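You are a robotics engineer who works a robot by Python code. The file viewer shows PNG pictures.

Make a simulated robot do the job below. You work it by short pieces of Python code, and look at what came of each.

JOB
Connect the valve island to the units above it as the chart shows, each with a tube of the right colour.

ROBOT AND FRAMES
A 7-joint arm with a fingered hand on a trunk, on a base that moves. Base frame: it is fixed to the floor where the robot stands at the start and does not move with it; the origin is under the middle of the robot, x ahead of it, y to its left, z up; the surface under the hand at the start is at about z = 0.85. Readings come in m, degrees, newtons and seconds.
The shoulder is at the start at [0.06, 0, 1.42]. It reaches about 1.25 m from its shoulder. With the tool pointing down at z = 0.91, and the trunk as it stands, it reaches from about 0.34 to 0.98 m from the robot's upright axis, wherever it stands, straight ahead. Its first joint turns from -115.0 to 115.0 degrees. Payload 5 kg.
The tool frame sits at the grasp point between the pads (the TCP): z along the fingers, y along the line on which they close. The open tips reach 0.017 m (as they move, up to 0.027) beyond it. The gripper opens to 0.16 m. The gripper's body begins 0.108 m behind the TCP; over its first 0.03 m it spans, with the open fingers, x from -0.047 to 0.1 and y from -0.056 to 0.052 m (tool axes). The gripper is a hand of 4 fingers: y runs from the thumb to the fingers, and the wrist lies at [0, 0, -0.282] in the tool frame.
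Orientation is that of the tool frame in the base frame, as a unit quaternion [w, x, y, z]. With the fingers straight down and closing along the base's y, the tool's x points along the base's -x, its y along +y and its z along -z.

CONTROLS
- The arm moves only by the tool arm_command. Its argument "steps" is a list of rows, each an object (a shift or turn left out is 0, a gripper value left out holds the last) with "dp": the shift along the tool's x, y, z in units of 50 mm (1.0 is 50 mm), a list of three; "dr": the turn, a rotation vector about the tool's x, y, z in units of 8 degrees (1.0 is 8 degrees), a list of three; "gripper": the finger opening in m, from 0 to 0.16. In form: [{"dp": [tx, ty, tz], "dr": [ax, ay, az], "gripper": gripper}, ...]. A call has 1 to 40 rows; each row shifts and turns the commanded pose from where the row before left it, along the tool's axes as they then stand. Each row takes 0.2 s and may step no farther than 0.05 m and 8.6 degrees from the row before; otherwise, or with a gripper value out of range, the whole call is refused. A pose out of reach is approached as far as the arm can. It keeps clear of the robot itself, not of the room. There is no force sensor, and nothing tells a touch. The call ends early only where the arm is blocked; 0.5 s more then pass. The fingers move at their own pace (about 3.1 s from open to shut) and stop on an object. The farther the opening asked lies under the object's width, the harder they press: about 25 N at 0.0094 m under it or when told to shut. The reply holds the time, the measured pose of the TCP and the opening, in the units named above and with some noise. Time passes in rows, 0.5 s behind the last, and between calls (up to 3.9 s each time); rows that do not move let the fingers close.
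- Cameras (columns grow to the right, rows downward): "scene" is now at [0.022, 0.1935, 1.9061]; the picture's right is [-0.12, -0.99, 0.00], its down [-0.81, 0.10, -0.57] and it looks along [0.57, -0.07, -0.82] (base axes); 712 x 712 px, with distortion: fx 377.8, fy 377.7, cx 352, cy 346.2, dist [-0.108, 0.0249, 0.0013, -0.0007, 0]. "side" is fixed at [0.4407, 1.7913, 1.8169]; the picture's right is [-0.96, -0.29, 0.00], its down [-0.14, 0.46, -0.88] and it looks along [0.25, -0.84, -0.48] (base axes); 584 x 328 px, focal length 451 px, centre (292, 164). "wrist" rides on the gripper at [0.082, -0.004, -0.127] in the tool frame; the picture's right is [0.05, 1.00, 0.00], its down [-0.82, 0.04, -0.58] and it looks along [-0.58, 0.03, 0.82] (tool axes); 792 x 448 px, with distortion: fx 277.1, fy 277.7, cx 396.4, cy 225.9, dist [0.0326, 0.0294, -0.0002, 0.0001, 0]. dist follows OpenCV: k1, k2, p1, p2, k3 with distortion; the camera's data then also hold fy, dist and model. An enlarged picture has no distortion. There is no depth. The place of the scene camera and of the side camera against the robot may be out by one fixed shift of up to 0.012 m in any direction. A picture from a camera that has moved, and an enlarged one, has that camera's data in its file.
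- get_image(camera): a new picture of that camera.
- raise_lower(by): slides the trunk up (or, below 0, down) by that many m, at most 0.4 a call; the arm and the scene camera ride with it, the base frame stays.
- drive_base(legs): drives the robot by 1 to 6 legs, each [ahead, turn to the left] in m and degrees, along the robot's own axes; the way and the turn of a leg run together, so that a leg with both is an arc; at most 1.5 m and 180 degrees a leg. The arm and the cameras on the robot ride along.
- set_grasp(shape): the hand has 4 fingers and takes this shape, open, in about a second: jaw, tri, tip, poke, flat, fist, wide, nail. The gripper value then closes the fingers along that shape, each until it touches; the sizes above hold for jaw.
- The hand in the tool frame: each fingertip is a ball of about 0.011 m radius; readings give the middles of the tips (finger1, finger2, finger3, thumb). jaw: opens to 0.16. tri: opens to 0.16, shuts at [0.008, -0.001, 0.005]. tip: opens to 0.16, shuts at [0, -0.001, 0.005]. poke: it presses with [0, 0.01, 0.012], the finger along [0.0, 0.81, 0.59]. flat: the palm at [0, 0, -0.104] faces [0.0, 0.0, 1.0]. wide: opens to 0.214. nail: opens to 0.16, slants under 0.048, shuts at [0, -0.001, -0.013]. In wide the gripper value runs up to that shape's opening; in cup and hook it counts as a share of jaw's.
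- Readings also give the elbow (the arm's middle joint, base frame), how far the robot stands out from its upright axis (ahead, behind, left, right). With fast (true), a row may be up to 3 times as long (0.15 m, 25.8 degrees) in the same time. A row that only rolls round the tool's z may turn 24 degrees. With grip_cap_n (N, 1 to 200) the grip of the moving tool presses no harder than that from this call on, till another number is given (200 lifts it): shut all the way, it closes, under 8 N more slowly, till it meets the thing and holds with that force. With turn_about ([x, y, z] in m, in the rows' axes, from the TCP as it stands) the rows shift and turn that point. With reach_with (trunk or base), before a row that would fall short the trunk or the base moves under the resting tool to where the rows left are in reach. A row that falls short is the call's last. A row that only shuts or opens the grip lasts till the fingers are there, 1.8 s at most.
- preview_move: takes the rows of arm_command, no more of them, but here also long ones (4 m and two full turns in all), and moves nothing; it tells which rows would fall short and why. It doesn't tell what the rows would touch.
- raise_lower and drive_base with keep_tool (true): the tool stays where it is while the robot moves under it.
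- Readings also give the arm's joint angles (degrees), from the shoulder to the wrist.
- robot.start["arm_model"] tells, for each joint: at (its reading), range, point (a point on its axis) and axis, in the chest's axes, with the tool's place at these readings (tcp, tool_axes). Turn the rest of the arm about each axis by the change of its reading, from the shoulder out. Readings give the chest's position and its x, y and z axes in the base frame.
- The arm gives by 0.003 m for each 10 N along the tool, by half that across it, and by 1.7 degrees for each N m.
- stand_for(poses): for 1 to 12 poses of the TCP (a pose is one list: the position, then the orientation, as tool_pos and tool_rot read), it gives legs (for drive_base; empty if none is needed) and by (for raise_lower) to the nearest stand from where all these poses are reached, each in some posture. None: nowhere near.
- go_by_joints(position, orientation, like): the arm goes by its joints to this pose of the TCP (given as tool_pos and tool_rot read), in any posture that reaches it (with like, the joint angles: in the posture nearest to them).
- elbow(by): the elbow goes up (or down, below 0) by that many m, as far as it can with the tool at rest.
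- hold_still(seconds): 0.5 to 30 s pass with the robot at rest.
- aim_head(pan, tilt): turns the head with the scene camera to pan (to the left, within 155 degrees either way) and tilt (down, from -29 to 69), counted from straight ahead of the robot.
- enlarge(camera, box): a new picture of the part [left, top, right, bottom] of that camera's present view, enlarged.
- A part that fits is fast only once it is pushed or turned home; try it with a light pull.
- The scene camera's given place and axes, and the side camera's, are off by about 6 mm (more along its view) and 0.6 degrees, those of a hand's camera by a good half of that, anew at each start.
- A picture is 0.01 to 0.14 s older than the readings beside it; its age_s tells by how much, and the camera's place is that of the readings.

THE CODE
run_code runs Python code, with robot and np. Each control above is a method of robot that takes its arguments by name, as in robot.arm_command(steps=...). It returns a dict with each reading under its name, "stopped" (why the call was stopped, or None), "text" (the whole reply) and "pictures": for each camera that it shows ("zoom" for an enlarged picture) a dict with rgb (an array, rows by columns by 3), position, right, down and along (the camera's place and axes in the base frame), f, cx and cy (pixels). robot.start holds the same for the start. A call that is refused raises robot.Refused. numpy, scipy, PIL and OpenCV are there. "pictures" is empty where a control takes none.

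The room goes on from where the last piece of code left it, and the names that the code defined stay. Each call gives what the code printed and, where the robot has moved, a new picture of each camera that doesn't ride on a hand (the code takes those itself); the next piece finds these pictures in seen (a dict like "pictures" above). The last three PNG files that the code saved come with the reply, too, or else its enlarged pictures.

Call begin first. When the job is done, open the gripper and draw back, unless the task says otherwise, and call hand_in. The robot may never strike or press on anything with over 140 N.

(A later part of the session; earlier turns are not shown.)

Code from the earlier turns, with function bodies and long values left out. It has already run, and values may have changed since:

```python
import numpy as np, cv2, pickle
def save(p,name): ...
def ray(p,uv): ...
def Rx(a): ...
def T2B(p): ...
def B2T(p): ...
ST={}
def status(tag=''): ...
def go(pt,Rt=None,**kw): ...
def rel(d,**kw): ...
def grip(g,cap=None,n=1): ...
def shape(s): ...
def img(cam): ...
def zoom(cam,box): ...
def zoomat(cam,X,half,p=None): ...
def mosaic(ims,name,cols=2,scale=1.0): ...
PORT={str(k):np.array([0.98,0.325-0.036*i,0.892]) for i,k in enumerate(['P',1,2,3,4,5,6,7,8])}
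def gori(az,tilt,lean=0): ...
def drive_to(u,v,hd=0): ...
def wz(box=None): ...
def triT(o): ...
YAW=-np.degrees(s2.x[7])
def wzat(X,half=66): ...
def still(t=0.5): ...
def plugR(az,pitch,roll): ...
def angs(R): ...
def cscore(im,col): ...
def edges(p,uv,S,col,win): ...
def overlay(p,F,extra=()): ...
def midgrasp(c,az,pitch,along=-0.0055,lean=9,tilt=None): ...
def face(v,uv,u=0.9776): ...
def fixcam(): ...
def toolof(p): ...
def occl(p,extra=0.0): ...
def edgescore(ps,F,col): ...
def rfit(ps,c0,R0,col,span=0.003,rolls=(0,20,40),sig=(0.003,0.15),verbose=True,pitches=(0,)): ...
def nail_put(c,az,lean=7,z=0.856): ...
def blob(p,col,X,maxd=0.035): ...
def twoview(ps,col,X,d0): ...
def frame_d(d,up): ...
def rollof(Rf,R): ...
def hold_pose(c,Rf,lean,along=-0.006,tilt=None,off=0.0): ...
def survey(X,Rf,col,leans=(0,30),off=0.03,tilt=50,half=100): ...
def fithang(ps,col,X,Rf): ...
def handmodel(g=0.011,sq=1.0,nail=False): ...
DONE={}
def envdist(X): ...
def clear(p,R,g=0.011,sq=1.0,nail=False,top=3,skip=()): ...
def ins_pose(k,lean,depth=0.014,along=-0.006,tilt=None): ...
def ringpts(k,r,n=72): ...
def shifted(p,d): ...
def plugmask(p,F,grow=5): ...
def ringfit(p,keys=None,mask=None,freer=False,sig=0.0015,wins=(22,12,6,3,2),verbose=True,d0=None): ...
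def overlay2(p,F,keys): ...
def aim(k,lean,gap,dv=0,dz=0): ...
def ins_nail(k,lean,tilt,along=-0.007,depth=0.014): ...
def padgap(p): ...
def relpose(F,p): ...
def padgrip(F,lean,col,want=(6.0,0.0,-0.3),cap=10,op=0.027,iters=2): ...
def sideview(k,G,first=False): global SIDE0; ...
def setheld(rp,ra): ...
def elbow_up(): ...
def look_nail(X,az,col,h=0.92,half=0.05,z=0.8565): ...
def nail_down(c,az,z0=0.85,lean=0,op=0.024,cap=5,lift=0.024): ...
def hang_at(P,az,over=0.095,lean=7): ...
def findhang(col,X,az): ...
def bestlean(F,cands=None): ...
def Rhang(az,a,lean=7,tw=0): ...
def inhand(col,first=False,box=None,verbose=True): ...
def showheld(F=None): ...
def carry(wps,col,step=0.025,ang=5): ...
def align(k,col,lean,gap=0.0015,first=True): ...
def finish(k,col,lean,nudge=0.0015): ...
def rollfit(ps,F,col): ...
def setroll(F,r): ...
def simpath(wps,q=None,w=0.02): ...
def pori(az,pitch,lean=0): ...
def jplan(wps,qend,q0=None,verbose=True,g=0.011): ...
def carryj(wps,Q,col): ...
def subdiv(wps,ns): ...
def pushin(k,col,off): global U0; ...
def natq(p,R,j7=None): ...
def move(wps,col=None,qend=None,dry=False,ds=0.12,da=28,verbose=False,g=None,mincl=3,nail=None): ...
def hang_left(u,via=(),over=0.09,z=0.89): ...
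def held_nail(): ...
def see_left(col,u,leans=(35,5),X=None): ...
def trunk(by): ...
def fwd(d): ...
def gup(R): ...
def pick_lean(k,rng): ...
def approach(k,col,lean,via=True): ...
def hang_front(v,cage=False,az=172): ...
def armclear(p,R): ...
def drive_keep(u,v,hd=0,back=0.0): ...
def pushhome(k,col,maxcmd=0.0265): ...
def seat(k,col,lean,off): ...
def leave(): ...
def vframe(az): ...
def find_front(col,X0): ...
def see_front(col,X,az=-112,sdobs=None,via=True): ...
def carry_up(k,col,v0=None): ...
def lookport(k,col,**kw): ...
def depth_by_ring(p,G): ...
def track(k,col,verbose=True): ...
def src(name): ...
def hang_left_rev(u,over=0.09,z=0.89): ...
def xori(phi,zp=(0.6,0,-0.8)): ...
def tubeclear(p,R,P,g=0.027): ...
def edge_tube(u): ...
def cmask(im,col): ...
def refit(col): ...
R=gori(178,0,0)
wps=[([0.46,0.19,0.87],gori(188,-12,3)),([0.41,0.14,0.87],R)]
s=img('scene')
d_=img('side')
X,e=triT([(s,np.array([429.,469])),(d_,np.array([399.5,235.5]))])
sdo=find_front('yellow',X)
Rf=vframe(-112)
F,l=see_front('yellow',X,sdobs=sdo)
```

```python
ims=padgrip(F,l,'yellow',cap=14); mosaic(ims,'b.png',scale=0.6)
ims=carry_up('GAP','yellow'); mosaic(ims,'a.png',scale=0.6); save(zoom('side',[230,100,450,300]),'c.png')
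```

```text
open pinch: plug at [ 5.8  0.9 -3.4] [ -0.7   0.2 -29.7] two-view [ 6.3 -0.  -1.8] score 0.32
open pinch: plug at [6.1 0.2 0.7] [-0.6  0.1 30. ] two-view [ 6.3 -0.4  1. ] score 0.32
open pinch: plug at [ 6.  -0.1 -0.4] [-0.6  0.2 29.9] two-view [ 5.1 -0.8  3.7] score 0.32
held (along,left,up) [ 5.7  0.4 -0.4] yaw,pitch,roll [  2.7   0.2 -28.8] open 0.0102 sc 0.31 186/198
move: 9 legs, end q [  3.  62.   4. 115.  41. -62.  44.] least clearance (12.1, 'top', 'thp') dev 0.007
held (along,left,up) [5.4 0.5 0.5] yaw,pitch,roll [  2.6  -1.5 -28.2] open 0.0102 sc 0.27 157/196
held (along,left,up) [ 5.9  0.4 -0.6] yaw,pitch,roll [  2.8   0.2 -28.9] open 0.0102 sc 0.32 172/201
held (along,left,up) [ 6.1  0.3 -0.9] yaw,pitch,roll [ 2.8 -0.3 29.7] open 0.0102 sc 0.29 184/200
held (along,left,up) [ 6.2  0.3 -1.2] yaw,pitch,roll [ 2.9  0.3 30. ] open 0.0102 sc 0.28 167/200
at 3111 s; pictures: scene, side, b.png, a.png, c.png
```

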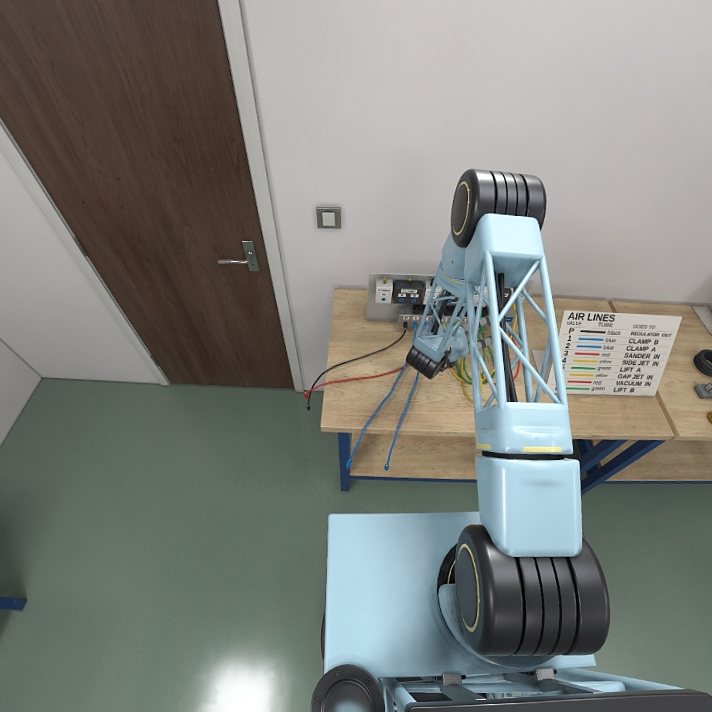

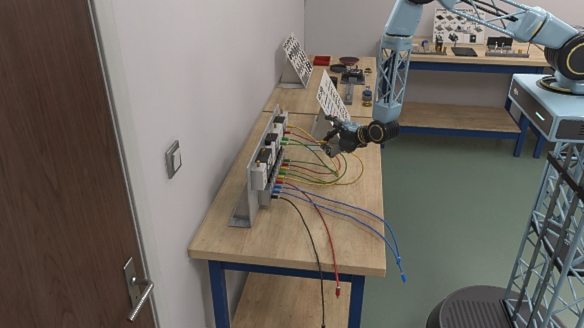

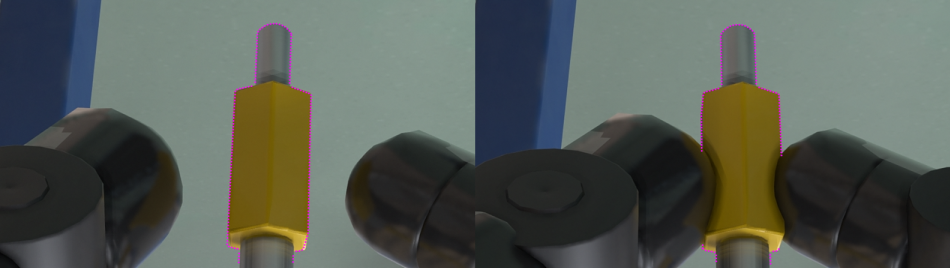

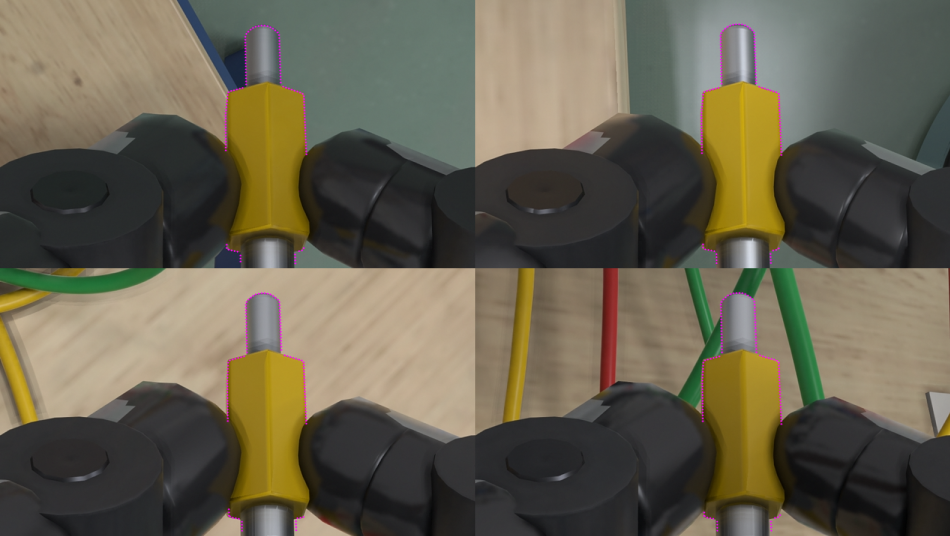

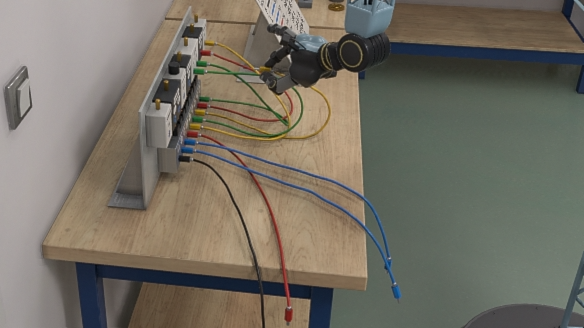

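```python
lean=pick_lean('GAP',range(42,56)); off=approach('GAP','yellow',lean,via=False); print(off)
```

```text
lean 42 [(2.4, 'units', 'thn'), (15.6, 'brass', 'f1'), (32.1, 'plugLA', 'f2n'), (34.1, 'sol', 'thn')]
held (along,left,up) [5.6 0.4 0.5] yaw,pitch,roll [ 2.9 -1.2 28.9] open 0.0102 sc 0.28 178/202
spare [0.0303, 0.0974, 0.0035] [-0.0303, 0.0946, 0.0037] [(1.7, 'units', 'thn'), (15.5, 'brass', 'f1'), (30.8, 'plugLA', 'f2n'), (31.9, 'plugLB', 'f3')]
held (along,left,up) [5.4 0.5 0.9] yaw,pitch,roll [  2.6  -1.8 -26. ] open 0.0102 sc 0.31 147/167
rings ['3', '7', 'REG', 'GAP', 'LA', 'LB', 'VAC'] shift mm [0.23 0.78 0.62] n 257 inl 234 rms 0.58 
rings ['GAP', 'LA'] shift mm [0.54 0.78 0.31] n 91 inl 79 rms 0.39 
tip - port (u,v,z) mm [-6.33 -0.43  0.26] az,pitch [-0.6 -0.4] t 3115.5
held (along,left,up) [5.4 0.5 0.8] yaw,pitch,roll [  2.8  -1.  -26.7] open 0.0102 sc 0.33 152/168
rings ['3', 'REG', 'GAP', 'LA', 'LB', 'VAC'] shift mm [ 0.99 -0.11 -0.03] n 230 inl 215 rms 0.51 
rings ['GAP', 'LA'] shift mm [ 1.38 -0.28 -0.37] n 90 inl 81 rms 0.38 
tip - port (u,v,z) mm [-1.84  0.13 -0.02] az,pitch [0.  0.1] t 3116.7
 T [0.9402 0.1762 1.0161] z [ 0.828 -0.406 -0.388] x [0.559 0.534 0.635] open 0.0102 q [1.9, 73.9, -0.8, 92.2, 29.9, -54.7, 37.0] t 3116.7
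rings ['6', '7', '8', 'CB', 'REG', 'GAP', 'LA'] shift mm [-10.02  23.16  11.89] n 268 inl 203 rms 0.49 
[-0.0018  0.0001 -0.    ]
at 3117 s; pictures: scene, side, a.png
```

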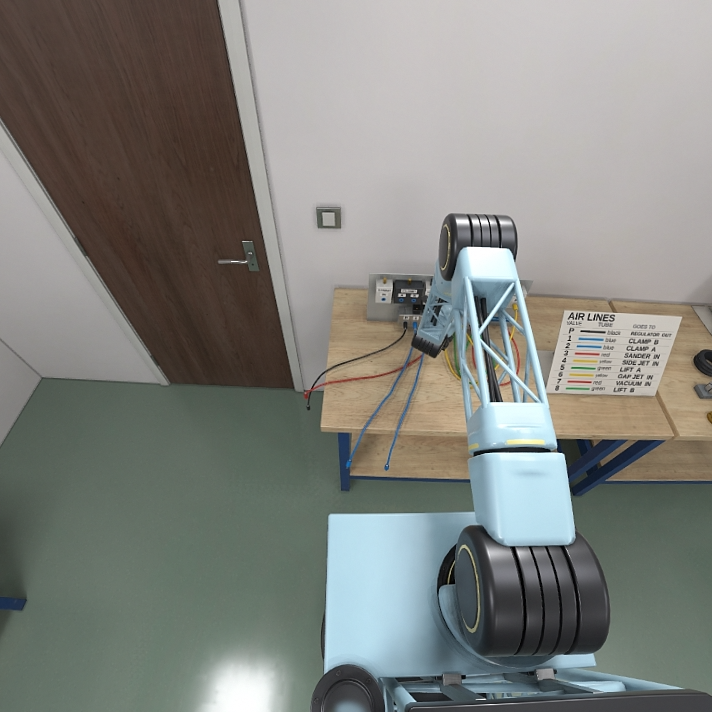

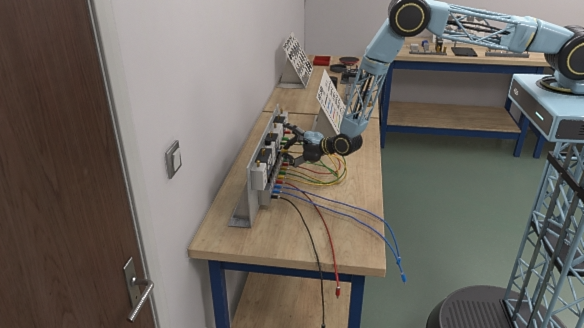

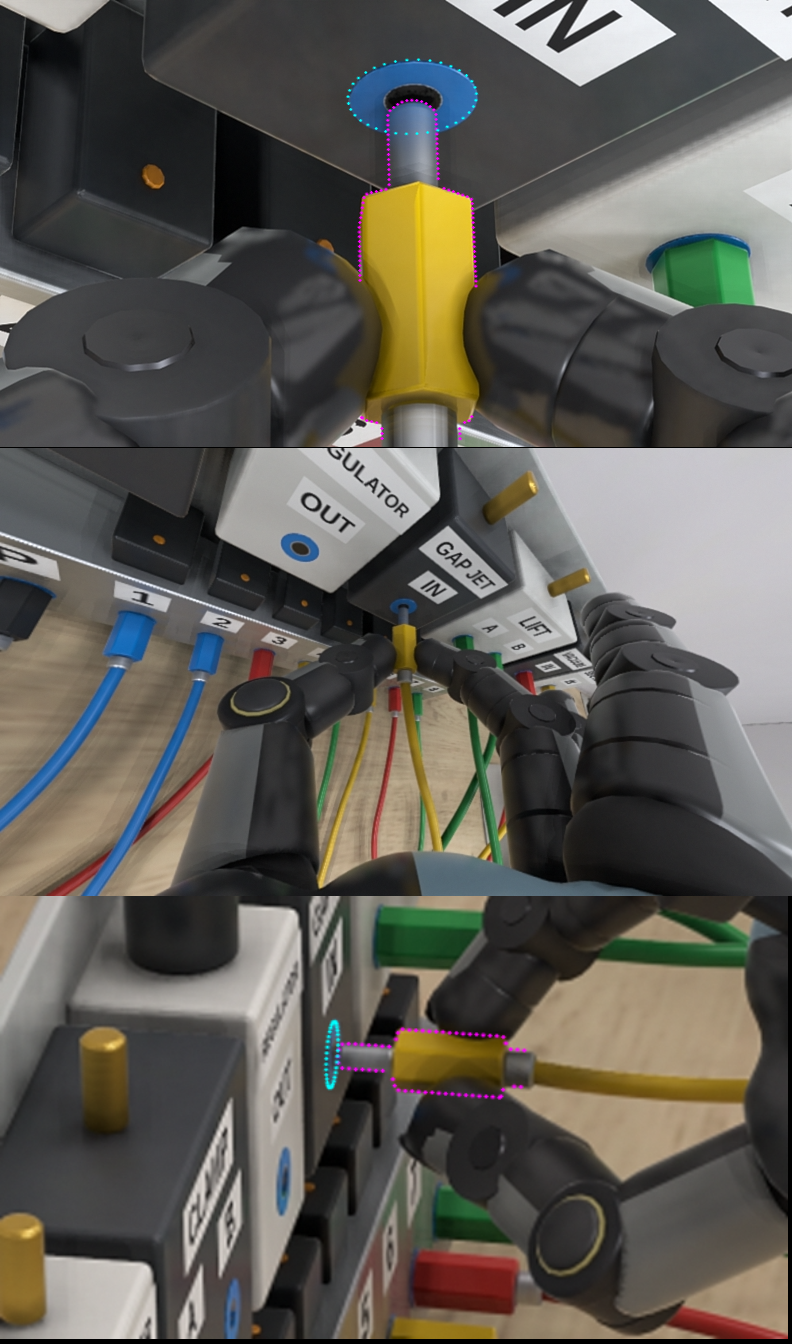

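```python
seat('GAP','yellow',lean,off)
```

```text
depth 2.4 own ring 3.4 (0.26) tip v,z [1.1 1.3] az,pitch [2.9 2.8] slip [-0.1  0.  -0. ] cmd 3.0 sc 0.35 open 0.0103
depth 6.7 own ring 7.6 (0.26) tip v,z [1.3 1.3] az,pitch [2.2 3.4] slip [-0.5  0.   0.1] cmd 7.5 sc 0.38 open 0.0108
depth 7.4 own ring 8.3 (0.28) tip v,z [1.3 1.5] az,pitch [2.5 2.6] slip [-0.8 -0.3  0.3] cmd 10.5 sc 0.37 open 0.0112
depth 8.9 own ring 9.7 (0.30) tip v,z [1.2 1.3] az,pitch [2.5 2. ] slip [-1.1 -0.3  0.4] cmd 13.5 sc 0.38 open 0.0113
depth 9.0 own ring 10.0 (0.31) tip v,z [1.1 1.4] az,pitch [1.1 0.8] slip [-1.5  0.1  0.9] cmd 15.5 sc 0.39 open 0.0114
depth 13.1 own ring 13.5 (0.34) tip v,z [0.4 1.2] az,pitch [1.  1.3] slip [-1.  -0.5  0.4] cmd 17.5 sc 0.34 open 0.0113
depth 13.0 own ring 13.6 (0.35) tip v,z [0.5 1.4] az,pitch [1.  1.5] slip [-1.2 -0.5  0.4] cmd 19.5 sc 0.36 open 0.0113
depth 13.1 own ring 13.5 (0.35) tip v,z [0.3 1.2] az,pitch [0.6 1.2] slip [-1.4 -0.4  0.5] cmd 21.5 sc 0.38 open 0.0113
depth 13.1 own ring 13.6 (0.36) tip v,z [0.2 1. ] az,pitch [0.2 0.9] slip [-1.6 -0.5  0.6] cmd 23.5 sc 0.40 open 0.0112
depth 13.3 own ring 13.7 (0.36) tip v,z [0.  0.8] az,pitch [-0.   0.7] slip [-1.8 -0.6  0.6] cmd 25.5 sc 0.39 open 0.0113
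depth 13.3 own ring 13.7 (0.36) tip v,z [0.1 1.1] az,pitch [0.  0.7] slip [-2.  -0.8  0.6] cmd 26.5 sc 0.41 open 0.0116
cmd depth 26.5
depth 12.7 own ring 13.6 (0.37) tip v,z [0.6 1.7] az,pitch [0.  0.9] slip [-0.4 -0.3  0.4] cmd 10.3 sc 0.37 open 0.0104
CAME OUT under the pull
{'8': 'green', '7': 'red', 'VAC': 'red', '6': 'yellow', '5': 'green', 'LB': 'green', '4': 'yellow', 'LA': 'green', 'SIDE': 'yellow', '3': 'red', '2': 'blue', '1': 'blue', 'P': 'black'}
at 3126 s; pictures: scene, side, b.png, a.png
```

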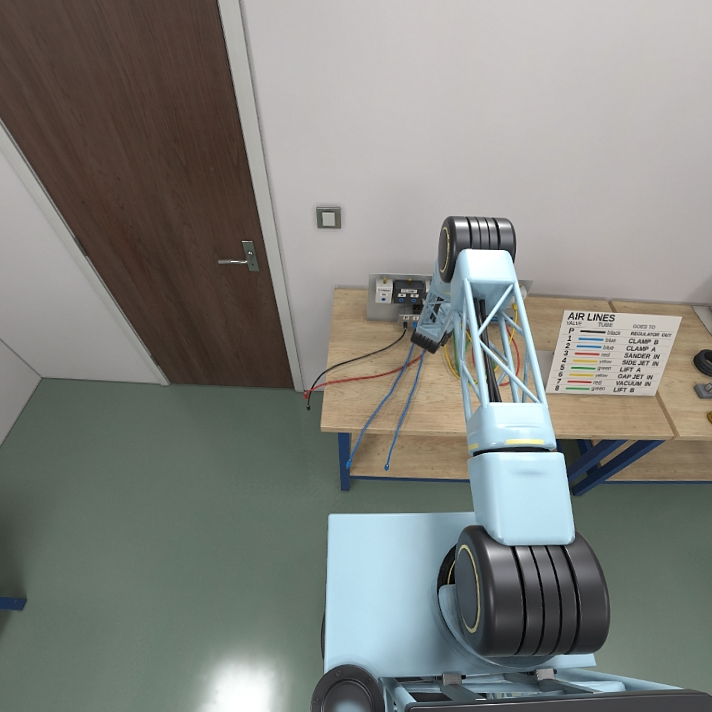

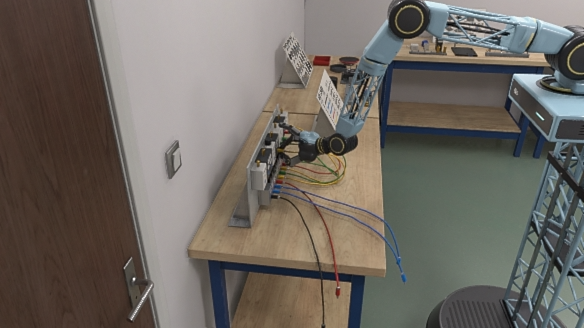

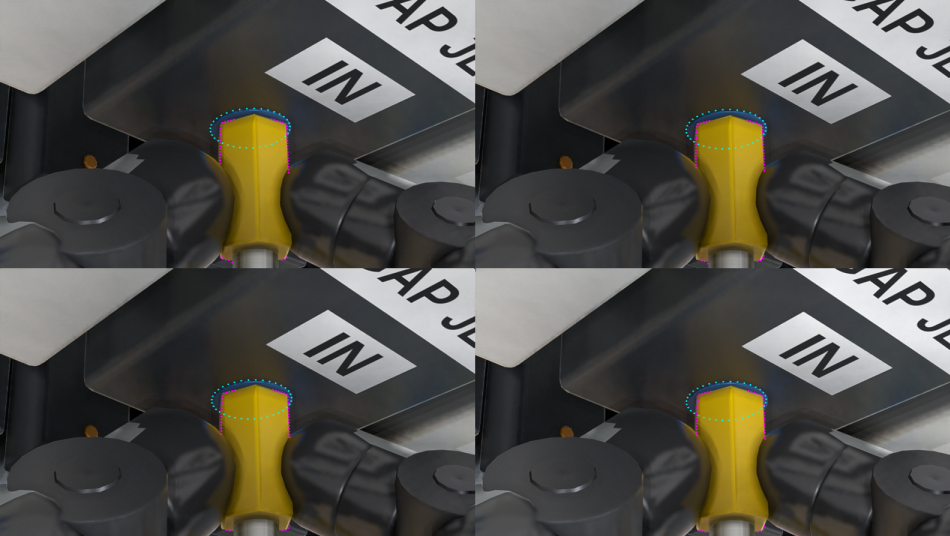

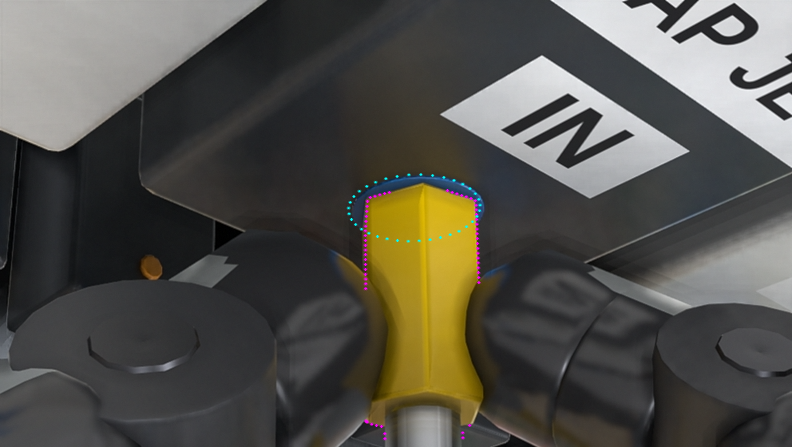

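```python
def release(k,col,lean):
    grip(0.019); up=(plugR(YAW,0,0)@Rx(-lean))[:,2]
    rel(up*0.012+[-0.006,0,0],step=0.004,soft=True); rel(up*0.03+[-0.035,0,0],step=0.012,soft=True); DONE[k]=col; still()
    return wzat(PORT[k]+[-0.012,0,0],90)
b=release('GAP','yellow',lean); leave(); sd=zoomat('side',(PORT['GAP']+PORT['LA'])/2+[-0.015,0,0],14); mosaic([b,sd],'a.png',cols=1); save(zoom('side',[230,100,450,328]),'c.png')
```

```text
move: 2 legs, end q [ -8.  47.  -8. 118.  26. -15.  67.] least clearance (78.2, 'units', 'thn') dev 0.007
at 3135 s; pictures: scene, side, a.png, c.png
```

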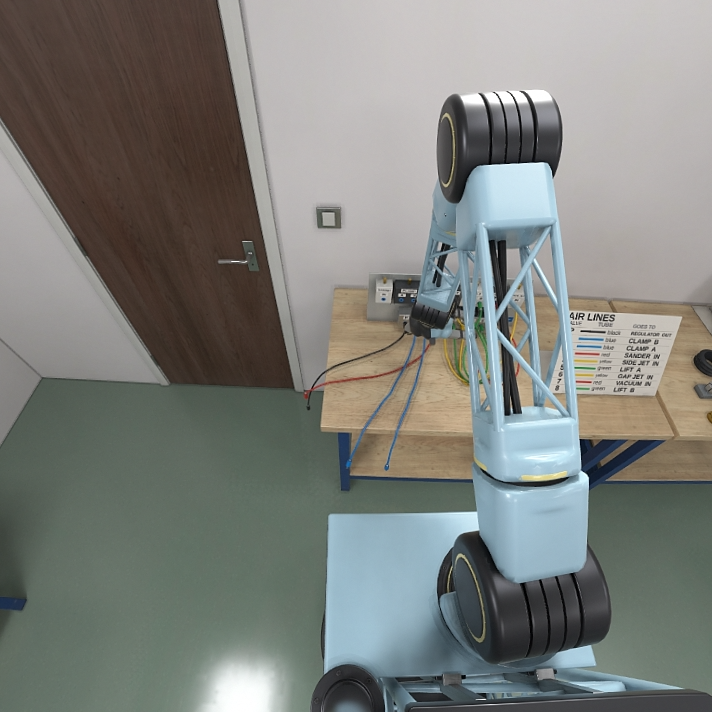

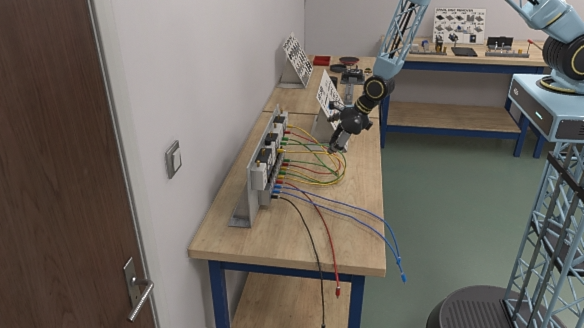

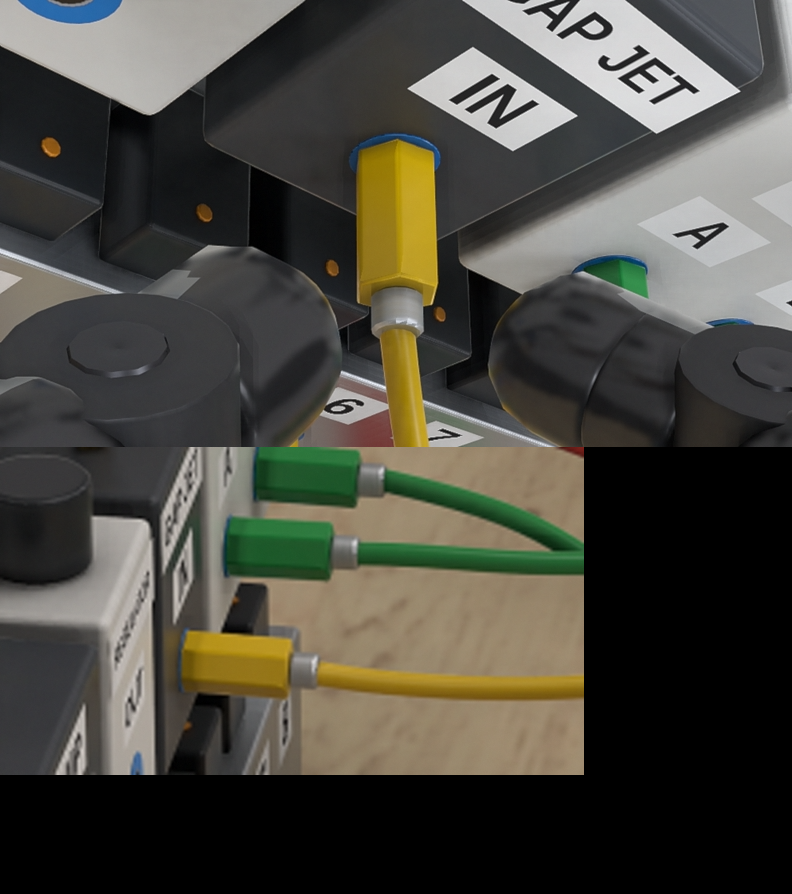

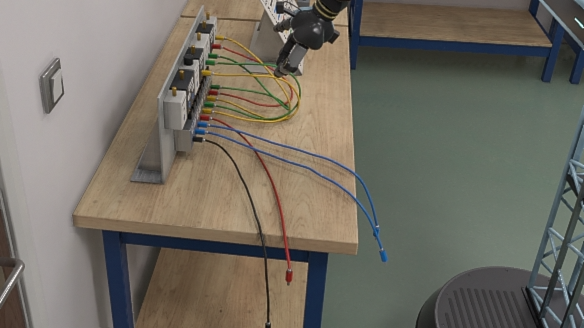

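```python
move([([0.55,0.30,1.22],gori(40,10,0))]); drive_to(0.02,0.60,0); status(); grip(0.075,n=2)
s=img('scene'); save(zoom('scene',[330,300,560,530]),'a.png'); save(zoom('side',[280,250,420,328]),'b.png')
```

```text
move: 2 legs, end q [ 10.  23.   6. 135.  17.  15.  32.] least clearance (99,) dev 0.002
(array([0.0236, 0.5976, 1.4658]), np.float64(-1.6232171696465854))
 T [0.5714 0.5709 1.2205] z [ 0.143  0.102 -0.984] x [0.799 0.575 0.176] open 0.0189 q [10.2, 23.3, 5.7, 134.7, 17.5, 15.4, 30.9] t 3148.4
at 3150 s; pictures: scene, side, a.png, b.png
```

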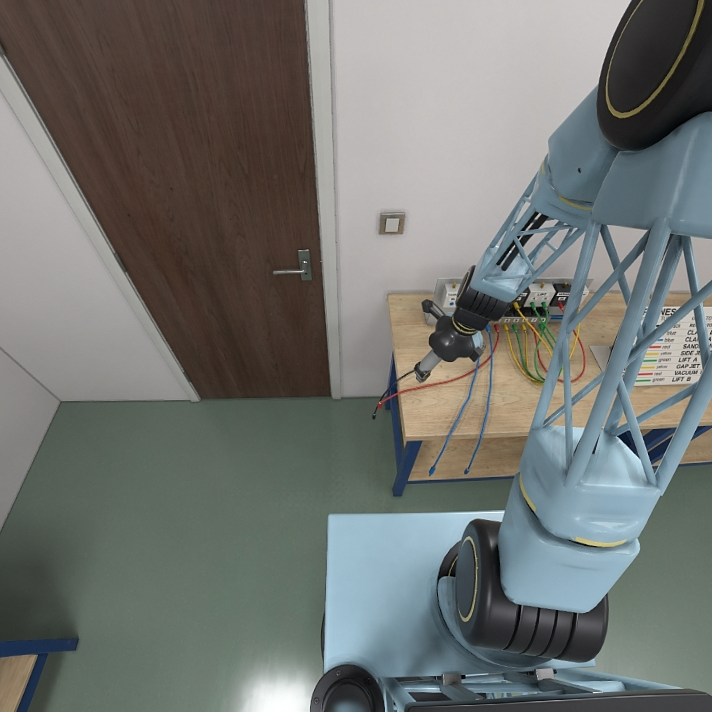

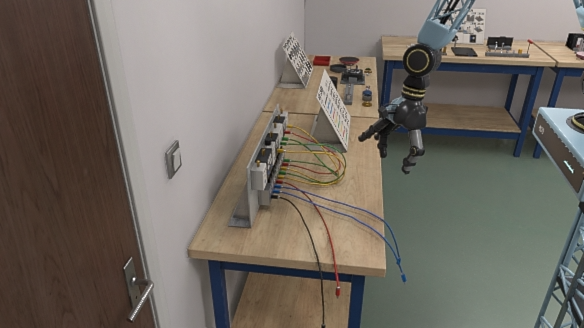

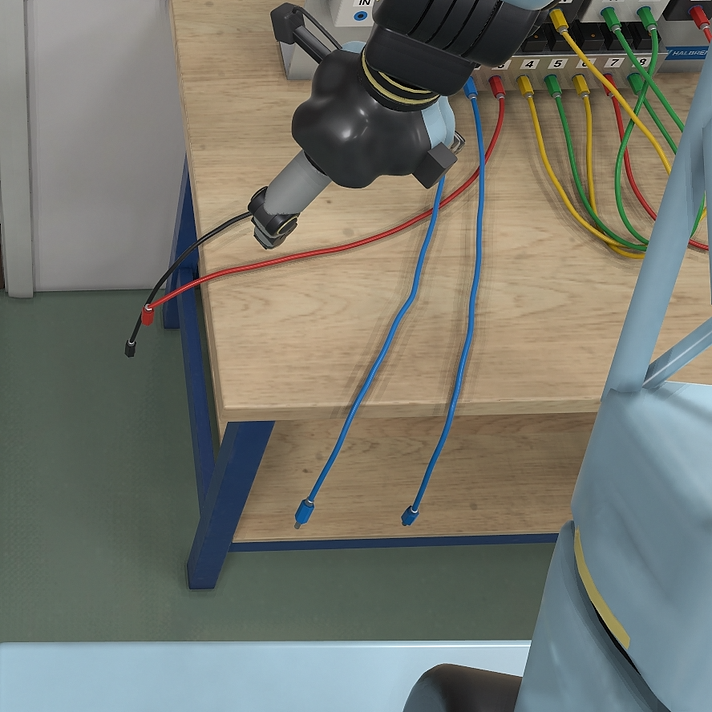

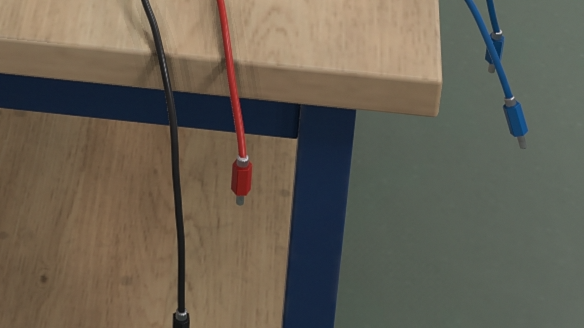

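```python
zs=zoom('scene',[330,300,560,530]); zd=zoom('side',[280,250,420,328])
XK,e=triT([(zs,np.array([130.,349])),(zd,np.array([181.,330]))]); print('black',XK,e)
XR,e=triT([(zs,np.array([147.,316])),(zd,np.array([242.,179]))]); print('red',XR,e)
XB2,e=triT([(zs,np.array([304.,513])),(zd,np.array([516.,119]))]); print('blue port1',XB2,e)
XB1,e=triT([(zs,np.array([410.,515])),(zd,np.array([495.,48]))]); print('blue port2',XB1,e)
Pr=np.array([XR+[0,0,z] for z in np.linspace(-0.025,0.02,8)]+[XR+[0,0,0.02]+(np.array([0.705,0.604,0.853])-XR-[0,0,0.02])*t for t in np.linspace(0,1,8)])
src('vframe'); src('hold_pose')
for az_ in (70,90,110):
    Rf=vframe(az_)
    for l_ in (-30,0,30):
        p,R=hold_pose(XK,Rf,l_); print(az_,l_,clear(p,R,0.075,0,top=1),tubeclear(p,R,Pr,0.075),natq(p,R).round(0))
```

```text
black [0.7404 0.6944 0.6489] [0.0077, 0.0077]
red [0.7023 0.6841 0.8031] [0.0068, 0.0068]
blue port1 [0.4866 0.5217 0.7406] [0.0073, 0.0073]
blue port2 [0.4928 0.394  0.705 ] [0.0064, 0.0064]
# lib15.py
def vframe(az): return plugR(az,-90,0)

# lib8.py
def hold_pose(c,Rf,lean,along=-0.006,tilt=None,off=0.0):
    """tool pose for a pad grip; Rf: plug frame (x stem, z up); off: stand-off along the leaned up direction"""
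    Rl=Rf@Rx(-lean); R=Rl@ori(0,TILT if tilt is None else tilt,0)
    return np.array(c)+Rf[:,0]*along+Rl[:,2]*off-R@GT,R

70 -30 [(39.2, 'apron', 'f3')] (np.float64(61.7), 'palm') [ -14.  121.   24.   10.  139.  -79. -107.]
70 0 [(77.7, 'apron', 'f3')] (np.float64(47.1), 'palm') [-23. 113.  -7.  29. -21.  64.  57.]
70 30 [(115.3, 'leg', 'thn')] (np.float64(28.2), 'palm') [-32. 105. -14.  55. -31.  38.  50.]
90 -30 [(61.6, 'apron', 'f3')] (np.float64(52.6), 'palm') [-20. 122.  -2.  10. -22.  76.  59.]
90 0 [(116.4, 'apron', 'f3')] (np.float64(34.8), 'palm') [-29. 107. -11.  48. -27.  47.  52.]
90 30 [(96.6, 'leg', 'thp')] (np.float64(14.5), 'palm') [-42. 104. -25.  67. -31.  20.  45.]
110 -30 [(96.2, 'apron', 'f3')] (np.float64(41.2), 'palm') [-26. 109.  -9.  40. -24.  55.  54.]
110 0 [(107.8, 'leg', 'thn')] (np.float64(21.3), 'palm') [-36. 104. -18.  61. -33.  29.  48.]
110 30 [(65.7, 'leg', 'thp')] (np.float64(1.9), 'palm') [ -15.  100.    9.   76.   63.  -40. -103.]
at 3150 s; pictures: 3785_zoom.png, 3786_zoom.png
```

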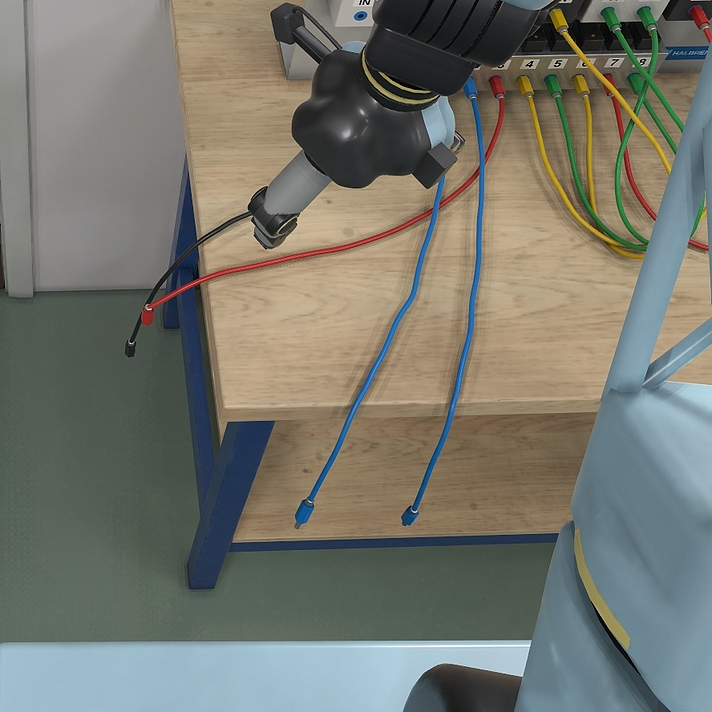

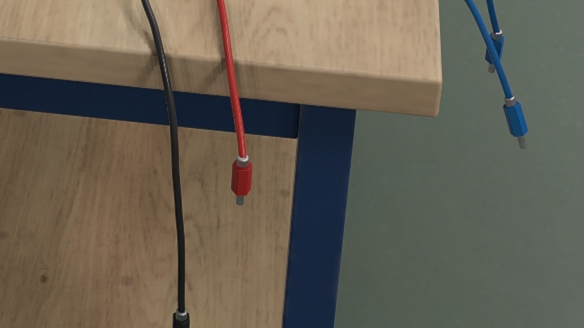

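```python
trunk(-0.12); Rf=vframe(90); X=XK+[0,0,0.0]; p,R=hold_pose(X,Rf,0,off=0.09,tilt=50)
move([([0.66,0.80,1.0],gori(80,-15,0)),(p+[0,0,0.15],R)],g=0.075,qend=natq(p+[0,0,0.15],R,j7=50)); go(p,R,grip=0.075,step=0.03); still(1.0)
w=occl(wzat(X,170),0.002); b=blob(w,'black',X,0.05); print(b); mosaic([w],'a.png',cols=1)
```

```text
move: 5 legs, end q [-37.  78.  -9.  74. -30.  55.  55.] least clearance (99,) dev 0.003
(array([397.8487, 203.7454]), array([-0.0233,  0.9997]))
at 3166 s; pictures: scene, side, a.png
```

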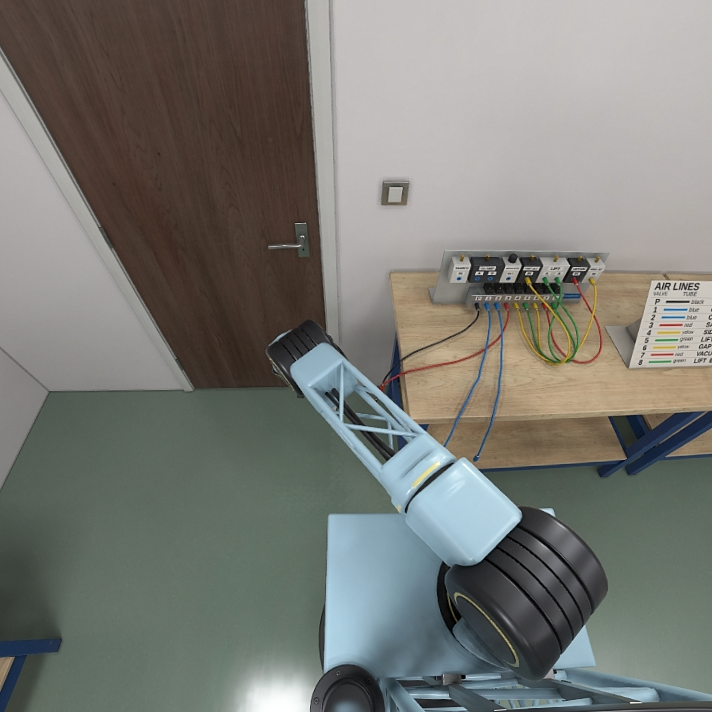

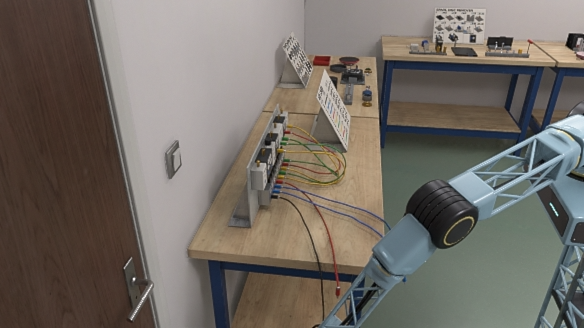

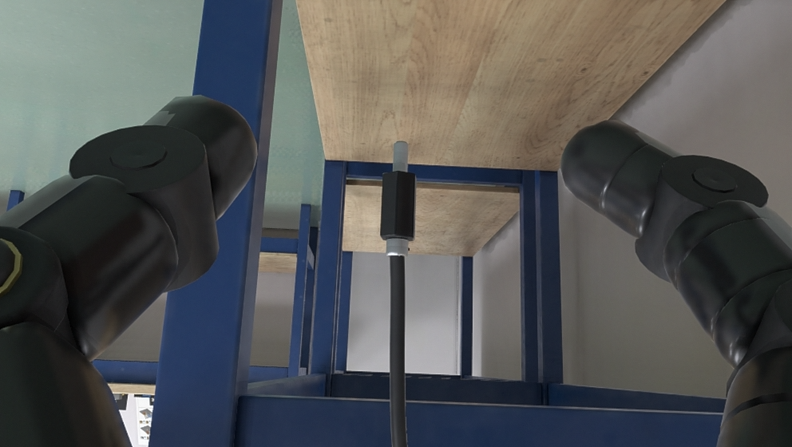

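```python
o,dd=ray(w,b[0]); X=B2T(o+dd*((T2B(X)-o)@dd)); print(X)
ps=survey(X,Rf,'black',leans=(12,-14)); print([blob(p_,'black',X) for p_ in ps]); mosaic(ps,'a.png',cols=1)
F=fithang(ps,'black',X,Rf); r,pk=rollfit(ps,F,'black'); mosaic([overlay(p_,F) for p_ in ps],'a.png',cols=1)
```

```text
[0.7403 0.6961 0.6419]
[None, (array([430.1026, 243.1505]), array([-0.026 ,  0.9997]))]
blob missing [None, (array([430.1026, 243.1505]), array([-0.026 ,  0.9997]))]
Traceback (most recent call last):
  File "code289", line 3, in <module>
    F=fithang(ps,'black',X,Rf); r,pk=rollfit(ps,F,'black'); mosaic([overlay(p_,F) for p_ in ps],'a.png',cols=1)
                                     ~~~~~~~^^^^^^^^^^^^^^
TypeError: 'NoneType' object is not subscriptable
at 3169 s; pictures: scene, side, a.png
```

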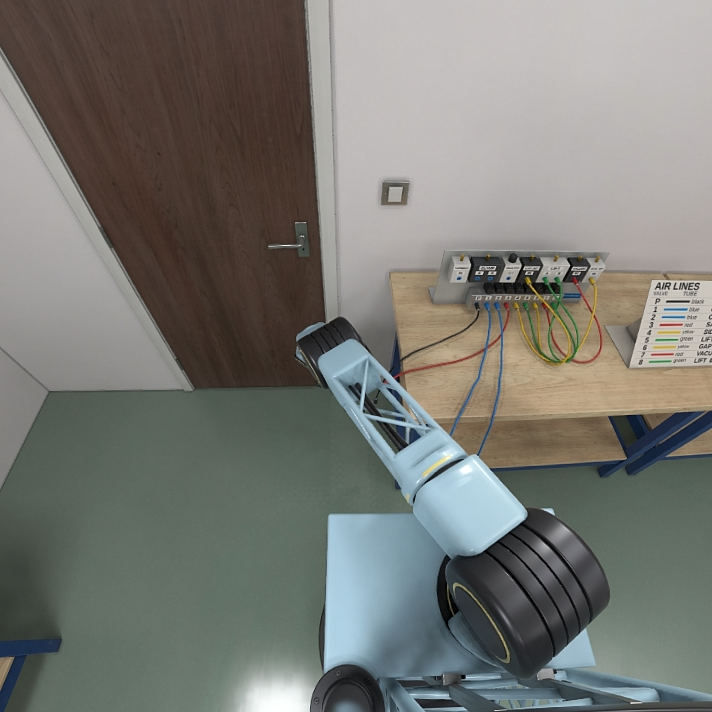

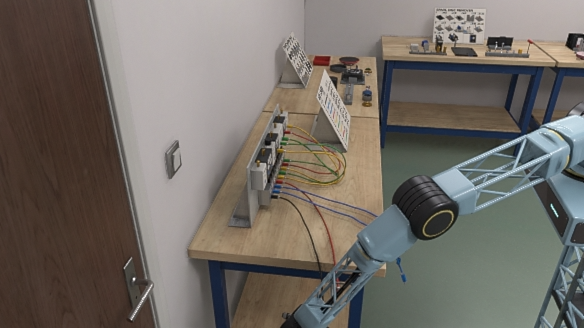

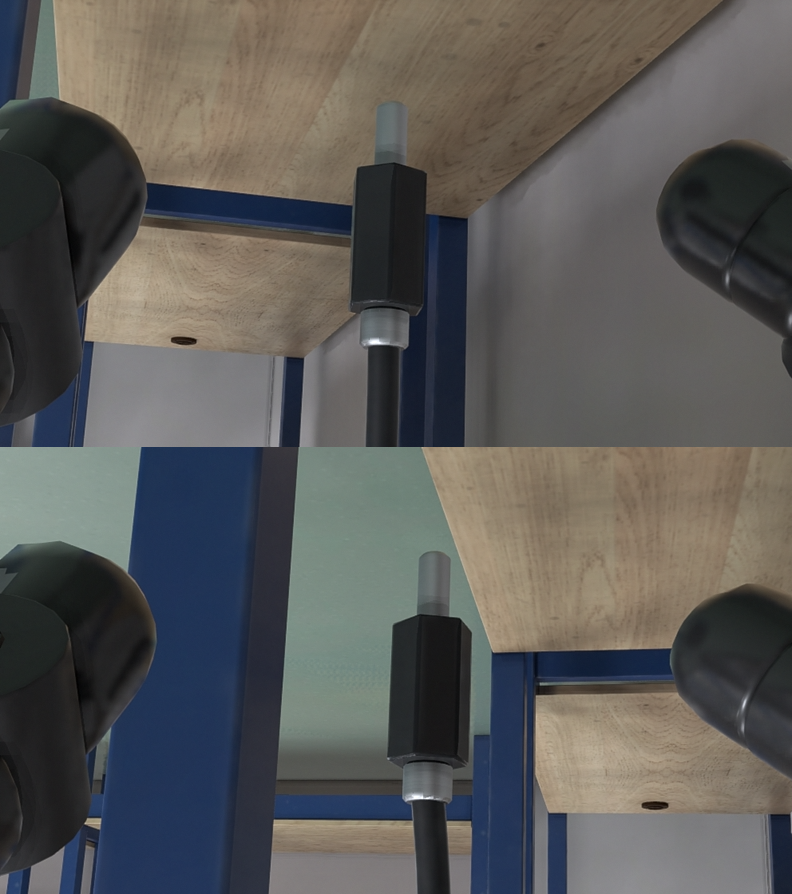

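```python
_cm1=cmask
def cmask(im,col):
    if col!='black': return _cm1(im,col)
    im=im.astype(float); r,g,b=im[...,0],im[...,1],im[...,2]
    return (np.maximum(np.maximum(r,g),b)<72)&(np.abs(r-b)<14)
still(3.0); p2=occl(wzat(X,100),0.002); print(blob(p2,'black',X)); ps=[survey(X,Rf,'black',leans=(10,))[0],p2]; still(2.0); ps[0]=occl(wzat(X,100),0.002)
F=fithang(ps,'black',X,Rf); r,pk=rollfit(ps,F,'black'); mosaic([overlay(p_,F) for p_ in ps],'a.png',cols=1)
```

```text
(array([424.6708, 240.0044]), array([-0.0291,  0.9996]))
twoview c [0.7425 0.682  0.6405] [0.0001, 0.0001] d [-0.0044 -0.0053 -1.    ]
hang c [0.7424 0.6816 0.6412] az,pitch [-49.1 -90. ] roll 21.1 n 354 337 [(21, 0.31), (21, 0.31), (21, 0.31), (21, 0.31)]
roll by inner edges 18.0 (outline 21) peak/median 6.0
at 3176 s; pictures: scene, side, a.png
```

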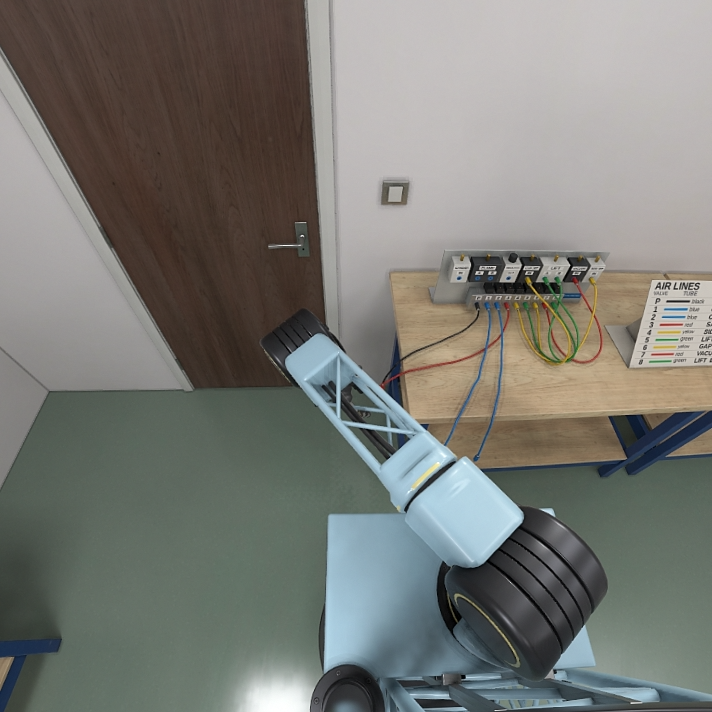

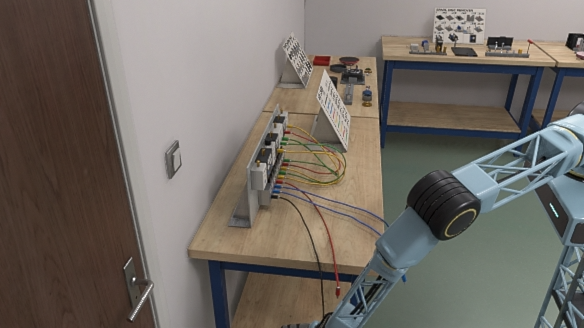

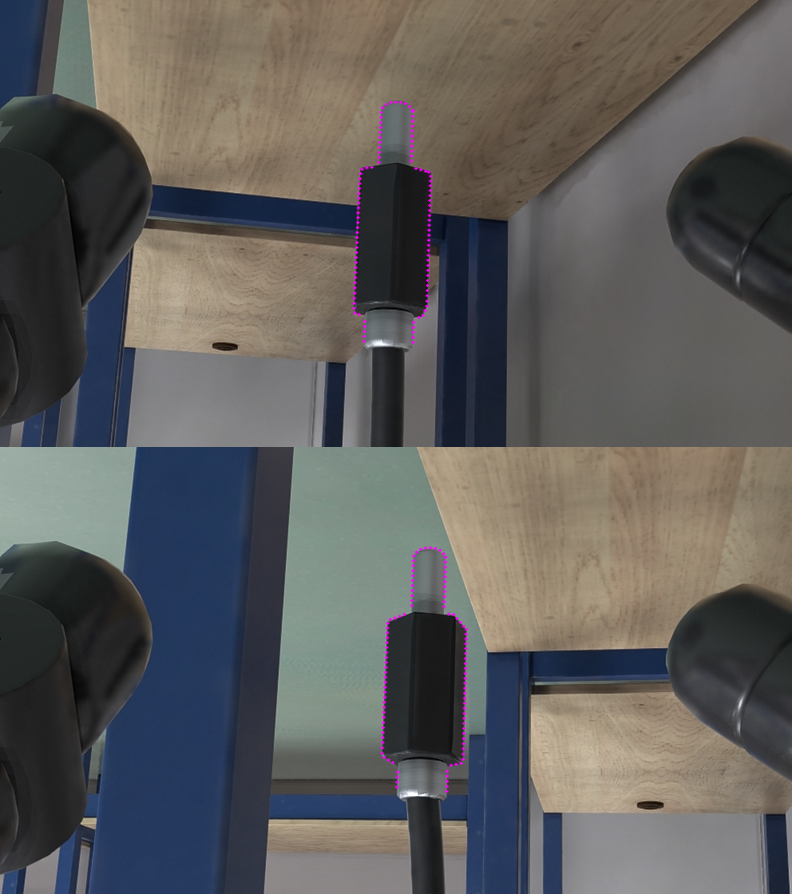

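```python
setroll(F,20.0); l=10.0; p,R=hold_pose(F['c'],F['Rf'],l); print(clear(p,R,0.027,0,top=2),tubeclear(p,R,Pr))
ims=padgrip(F,l,'black',cap=14); mosaic(ims,'a.png',cols=1); status()
wps=[([0.79,0.72,0.72],pori(92,-80,0)),([0.82,0.72,0.86],pori(85,-50,10)),([0.83,0.62,1.0],pori(55,-20,25)),([0.82,0.42,1.06],pori(20,-5,35)),([0.82,0.27,1.06],pori(0,0,40))]
move(wps,'black',dry=True,verbose=True)
```

```text
[(109.1, 'top', 'palm'), (116.1, 'leg', 'thn')] (np.float64(16.3), 'palm')
open pinch: plug at [ 7.5 -0.4 -0.5] [  0.1   0.3 -29.9] two-view [ 5.9 -0.4 -0.1] score 0.37
open pinch: plug at [ 6.   0.4 -0.1] [  0.1   0.2 -29.6] two-view [5.2 0.2 0.5] score 0.38
held (along,left,up) [ 5.2 -0.1  0.6] yaw,pitch,roll [  2.4   2.  -26.1] open 0.0111 sc 0.33 188/194
 T [0.7418 0.6847 0.6502] z [ 0.101 -0.569 -0.816] x [-0.142  0.804 -0.578] open 0.0111 q [-33.1, 90.7, -14.3, 73.4, -34.8, 33.9, 52.1] t 3181.3
[0.79 0.72 0.72] [-23.  82.  -4.  72. -32.  39.  46.] err 0.0000 dev 0.006 0 deg (99,)
[0.805 0.72  0.79 ] [-12.  72.   5.  83. -33.  28.  40.] err 0.0000 dev 0.004 1 deg (79.6, 'top', 'f3')
[0.82 0.72 0.86] [  3.  65.  18.  90. -33.  23.  29.] err 0.0000 dev 0.007 1 deg (77.6, 'top', 'f3p')
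[0.825 0.67  0.93 ] [ 16.  58.  23. 102. -34.   5.  34.] err 0.0000 dev 0.003 0 deg (65.2, 'top', 'f3')
[0.83 0.62 1.  ] [ 28.  54.  29. 112. -37. -11.  39.] err 0.0000 dev 0.003 0 deg (88.7, 'top', 'th')
[0.825 0.52  1.03 ] [ 26.  49.  16. 119. -26. -30.  40.] err 0.0000 dev 0.007 1 deg (83.7, 'units', 'f1')
[0.82 0.42 1.06] [ 26.  48.  11. 122. -14. -45.  41.] err 0.0000 dev 0.004 1 deg (79.2, 'units', 'f1')
[0.82  0.345 1.06 ] [ 28.  49.   9. 120.  -6. -49.  39.] err 0.0000 dev 0.001 0 deg (99,)
[0.82 0.27 1.06] [ 30.  52.  10. 117.   2. -52.  36.] err 0.0000 dev 0.002 0 deg (99,)
move: 9 legs, end q [ 30.  52.  10. 117.   2. -52.  36.] least clearance (65.2, 'top', 'f3') dev 0.007
at 3181 s; pictures: scene, side, a.png
```

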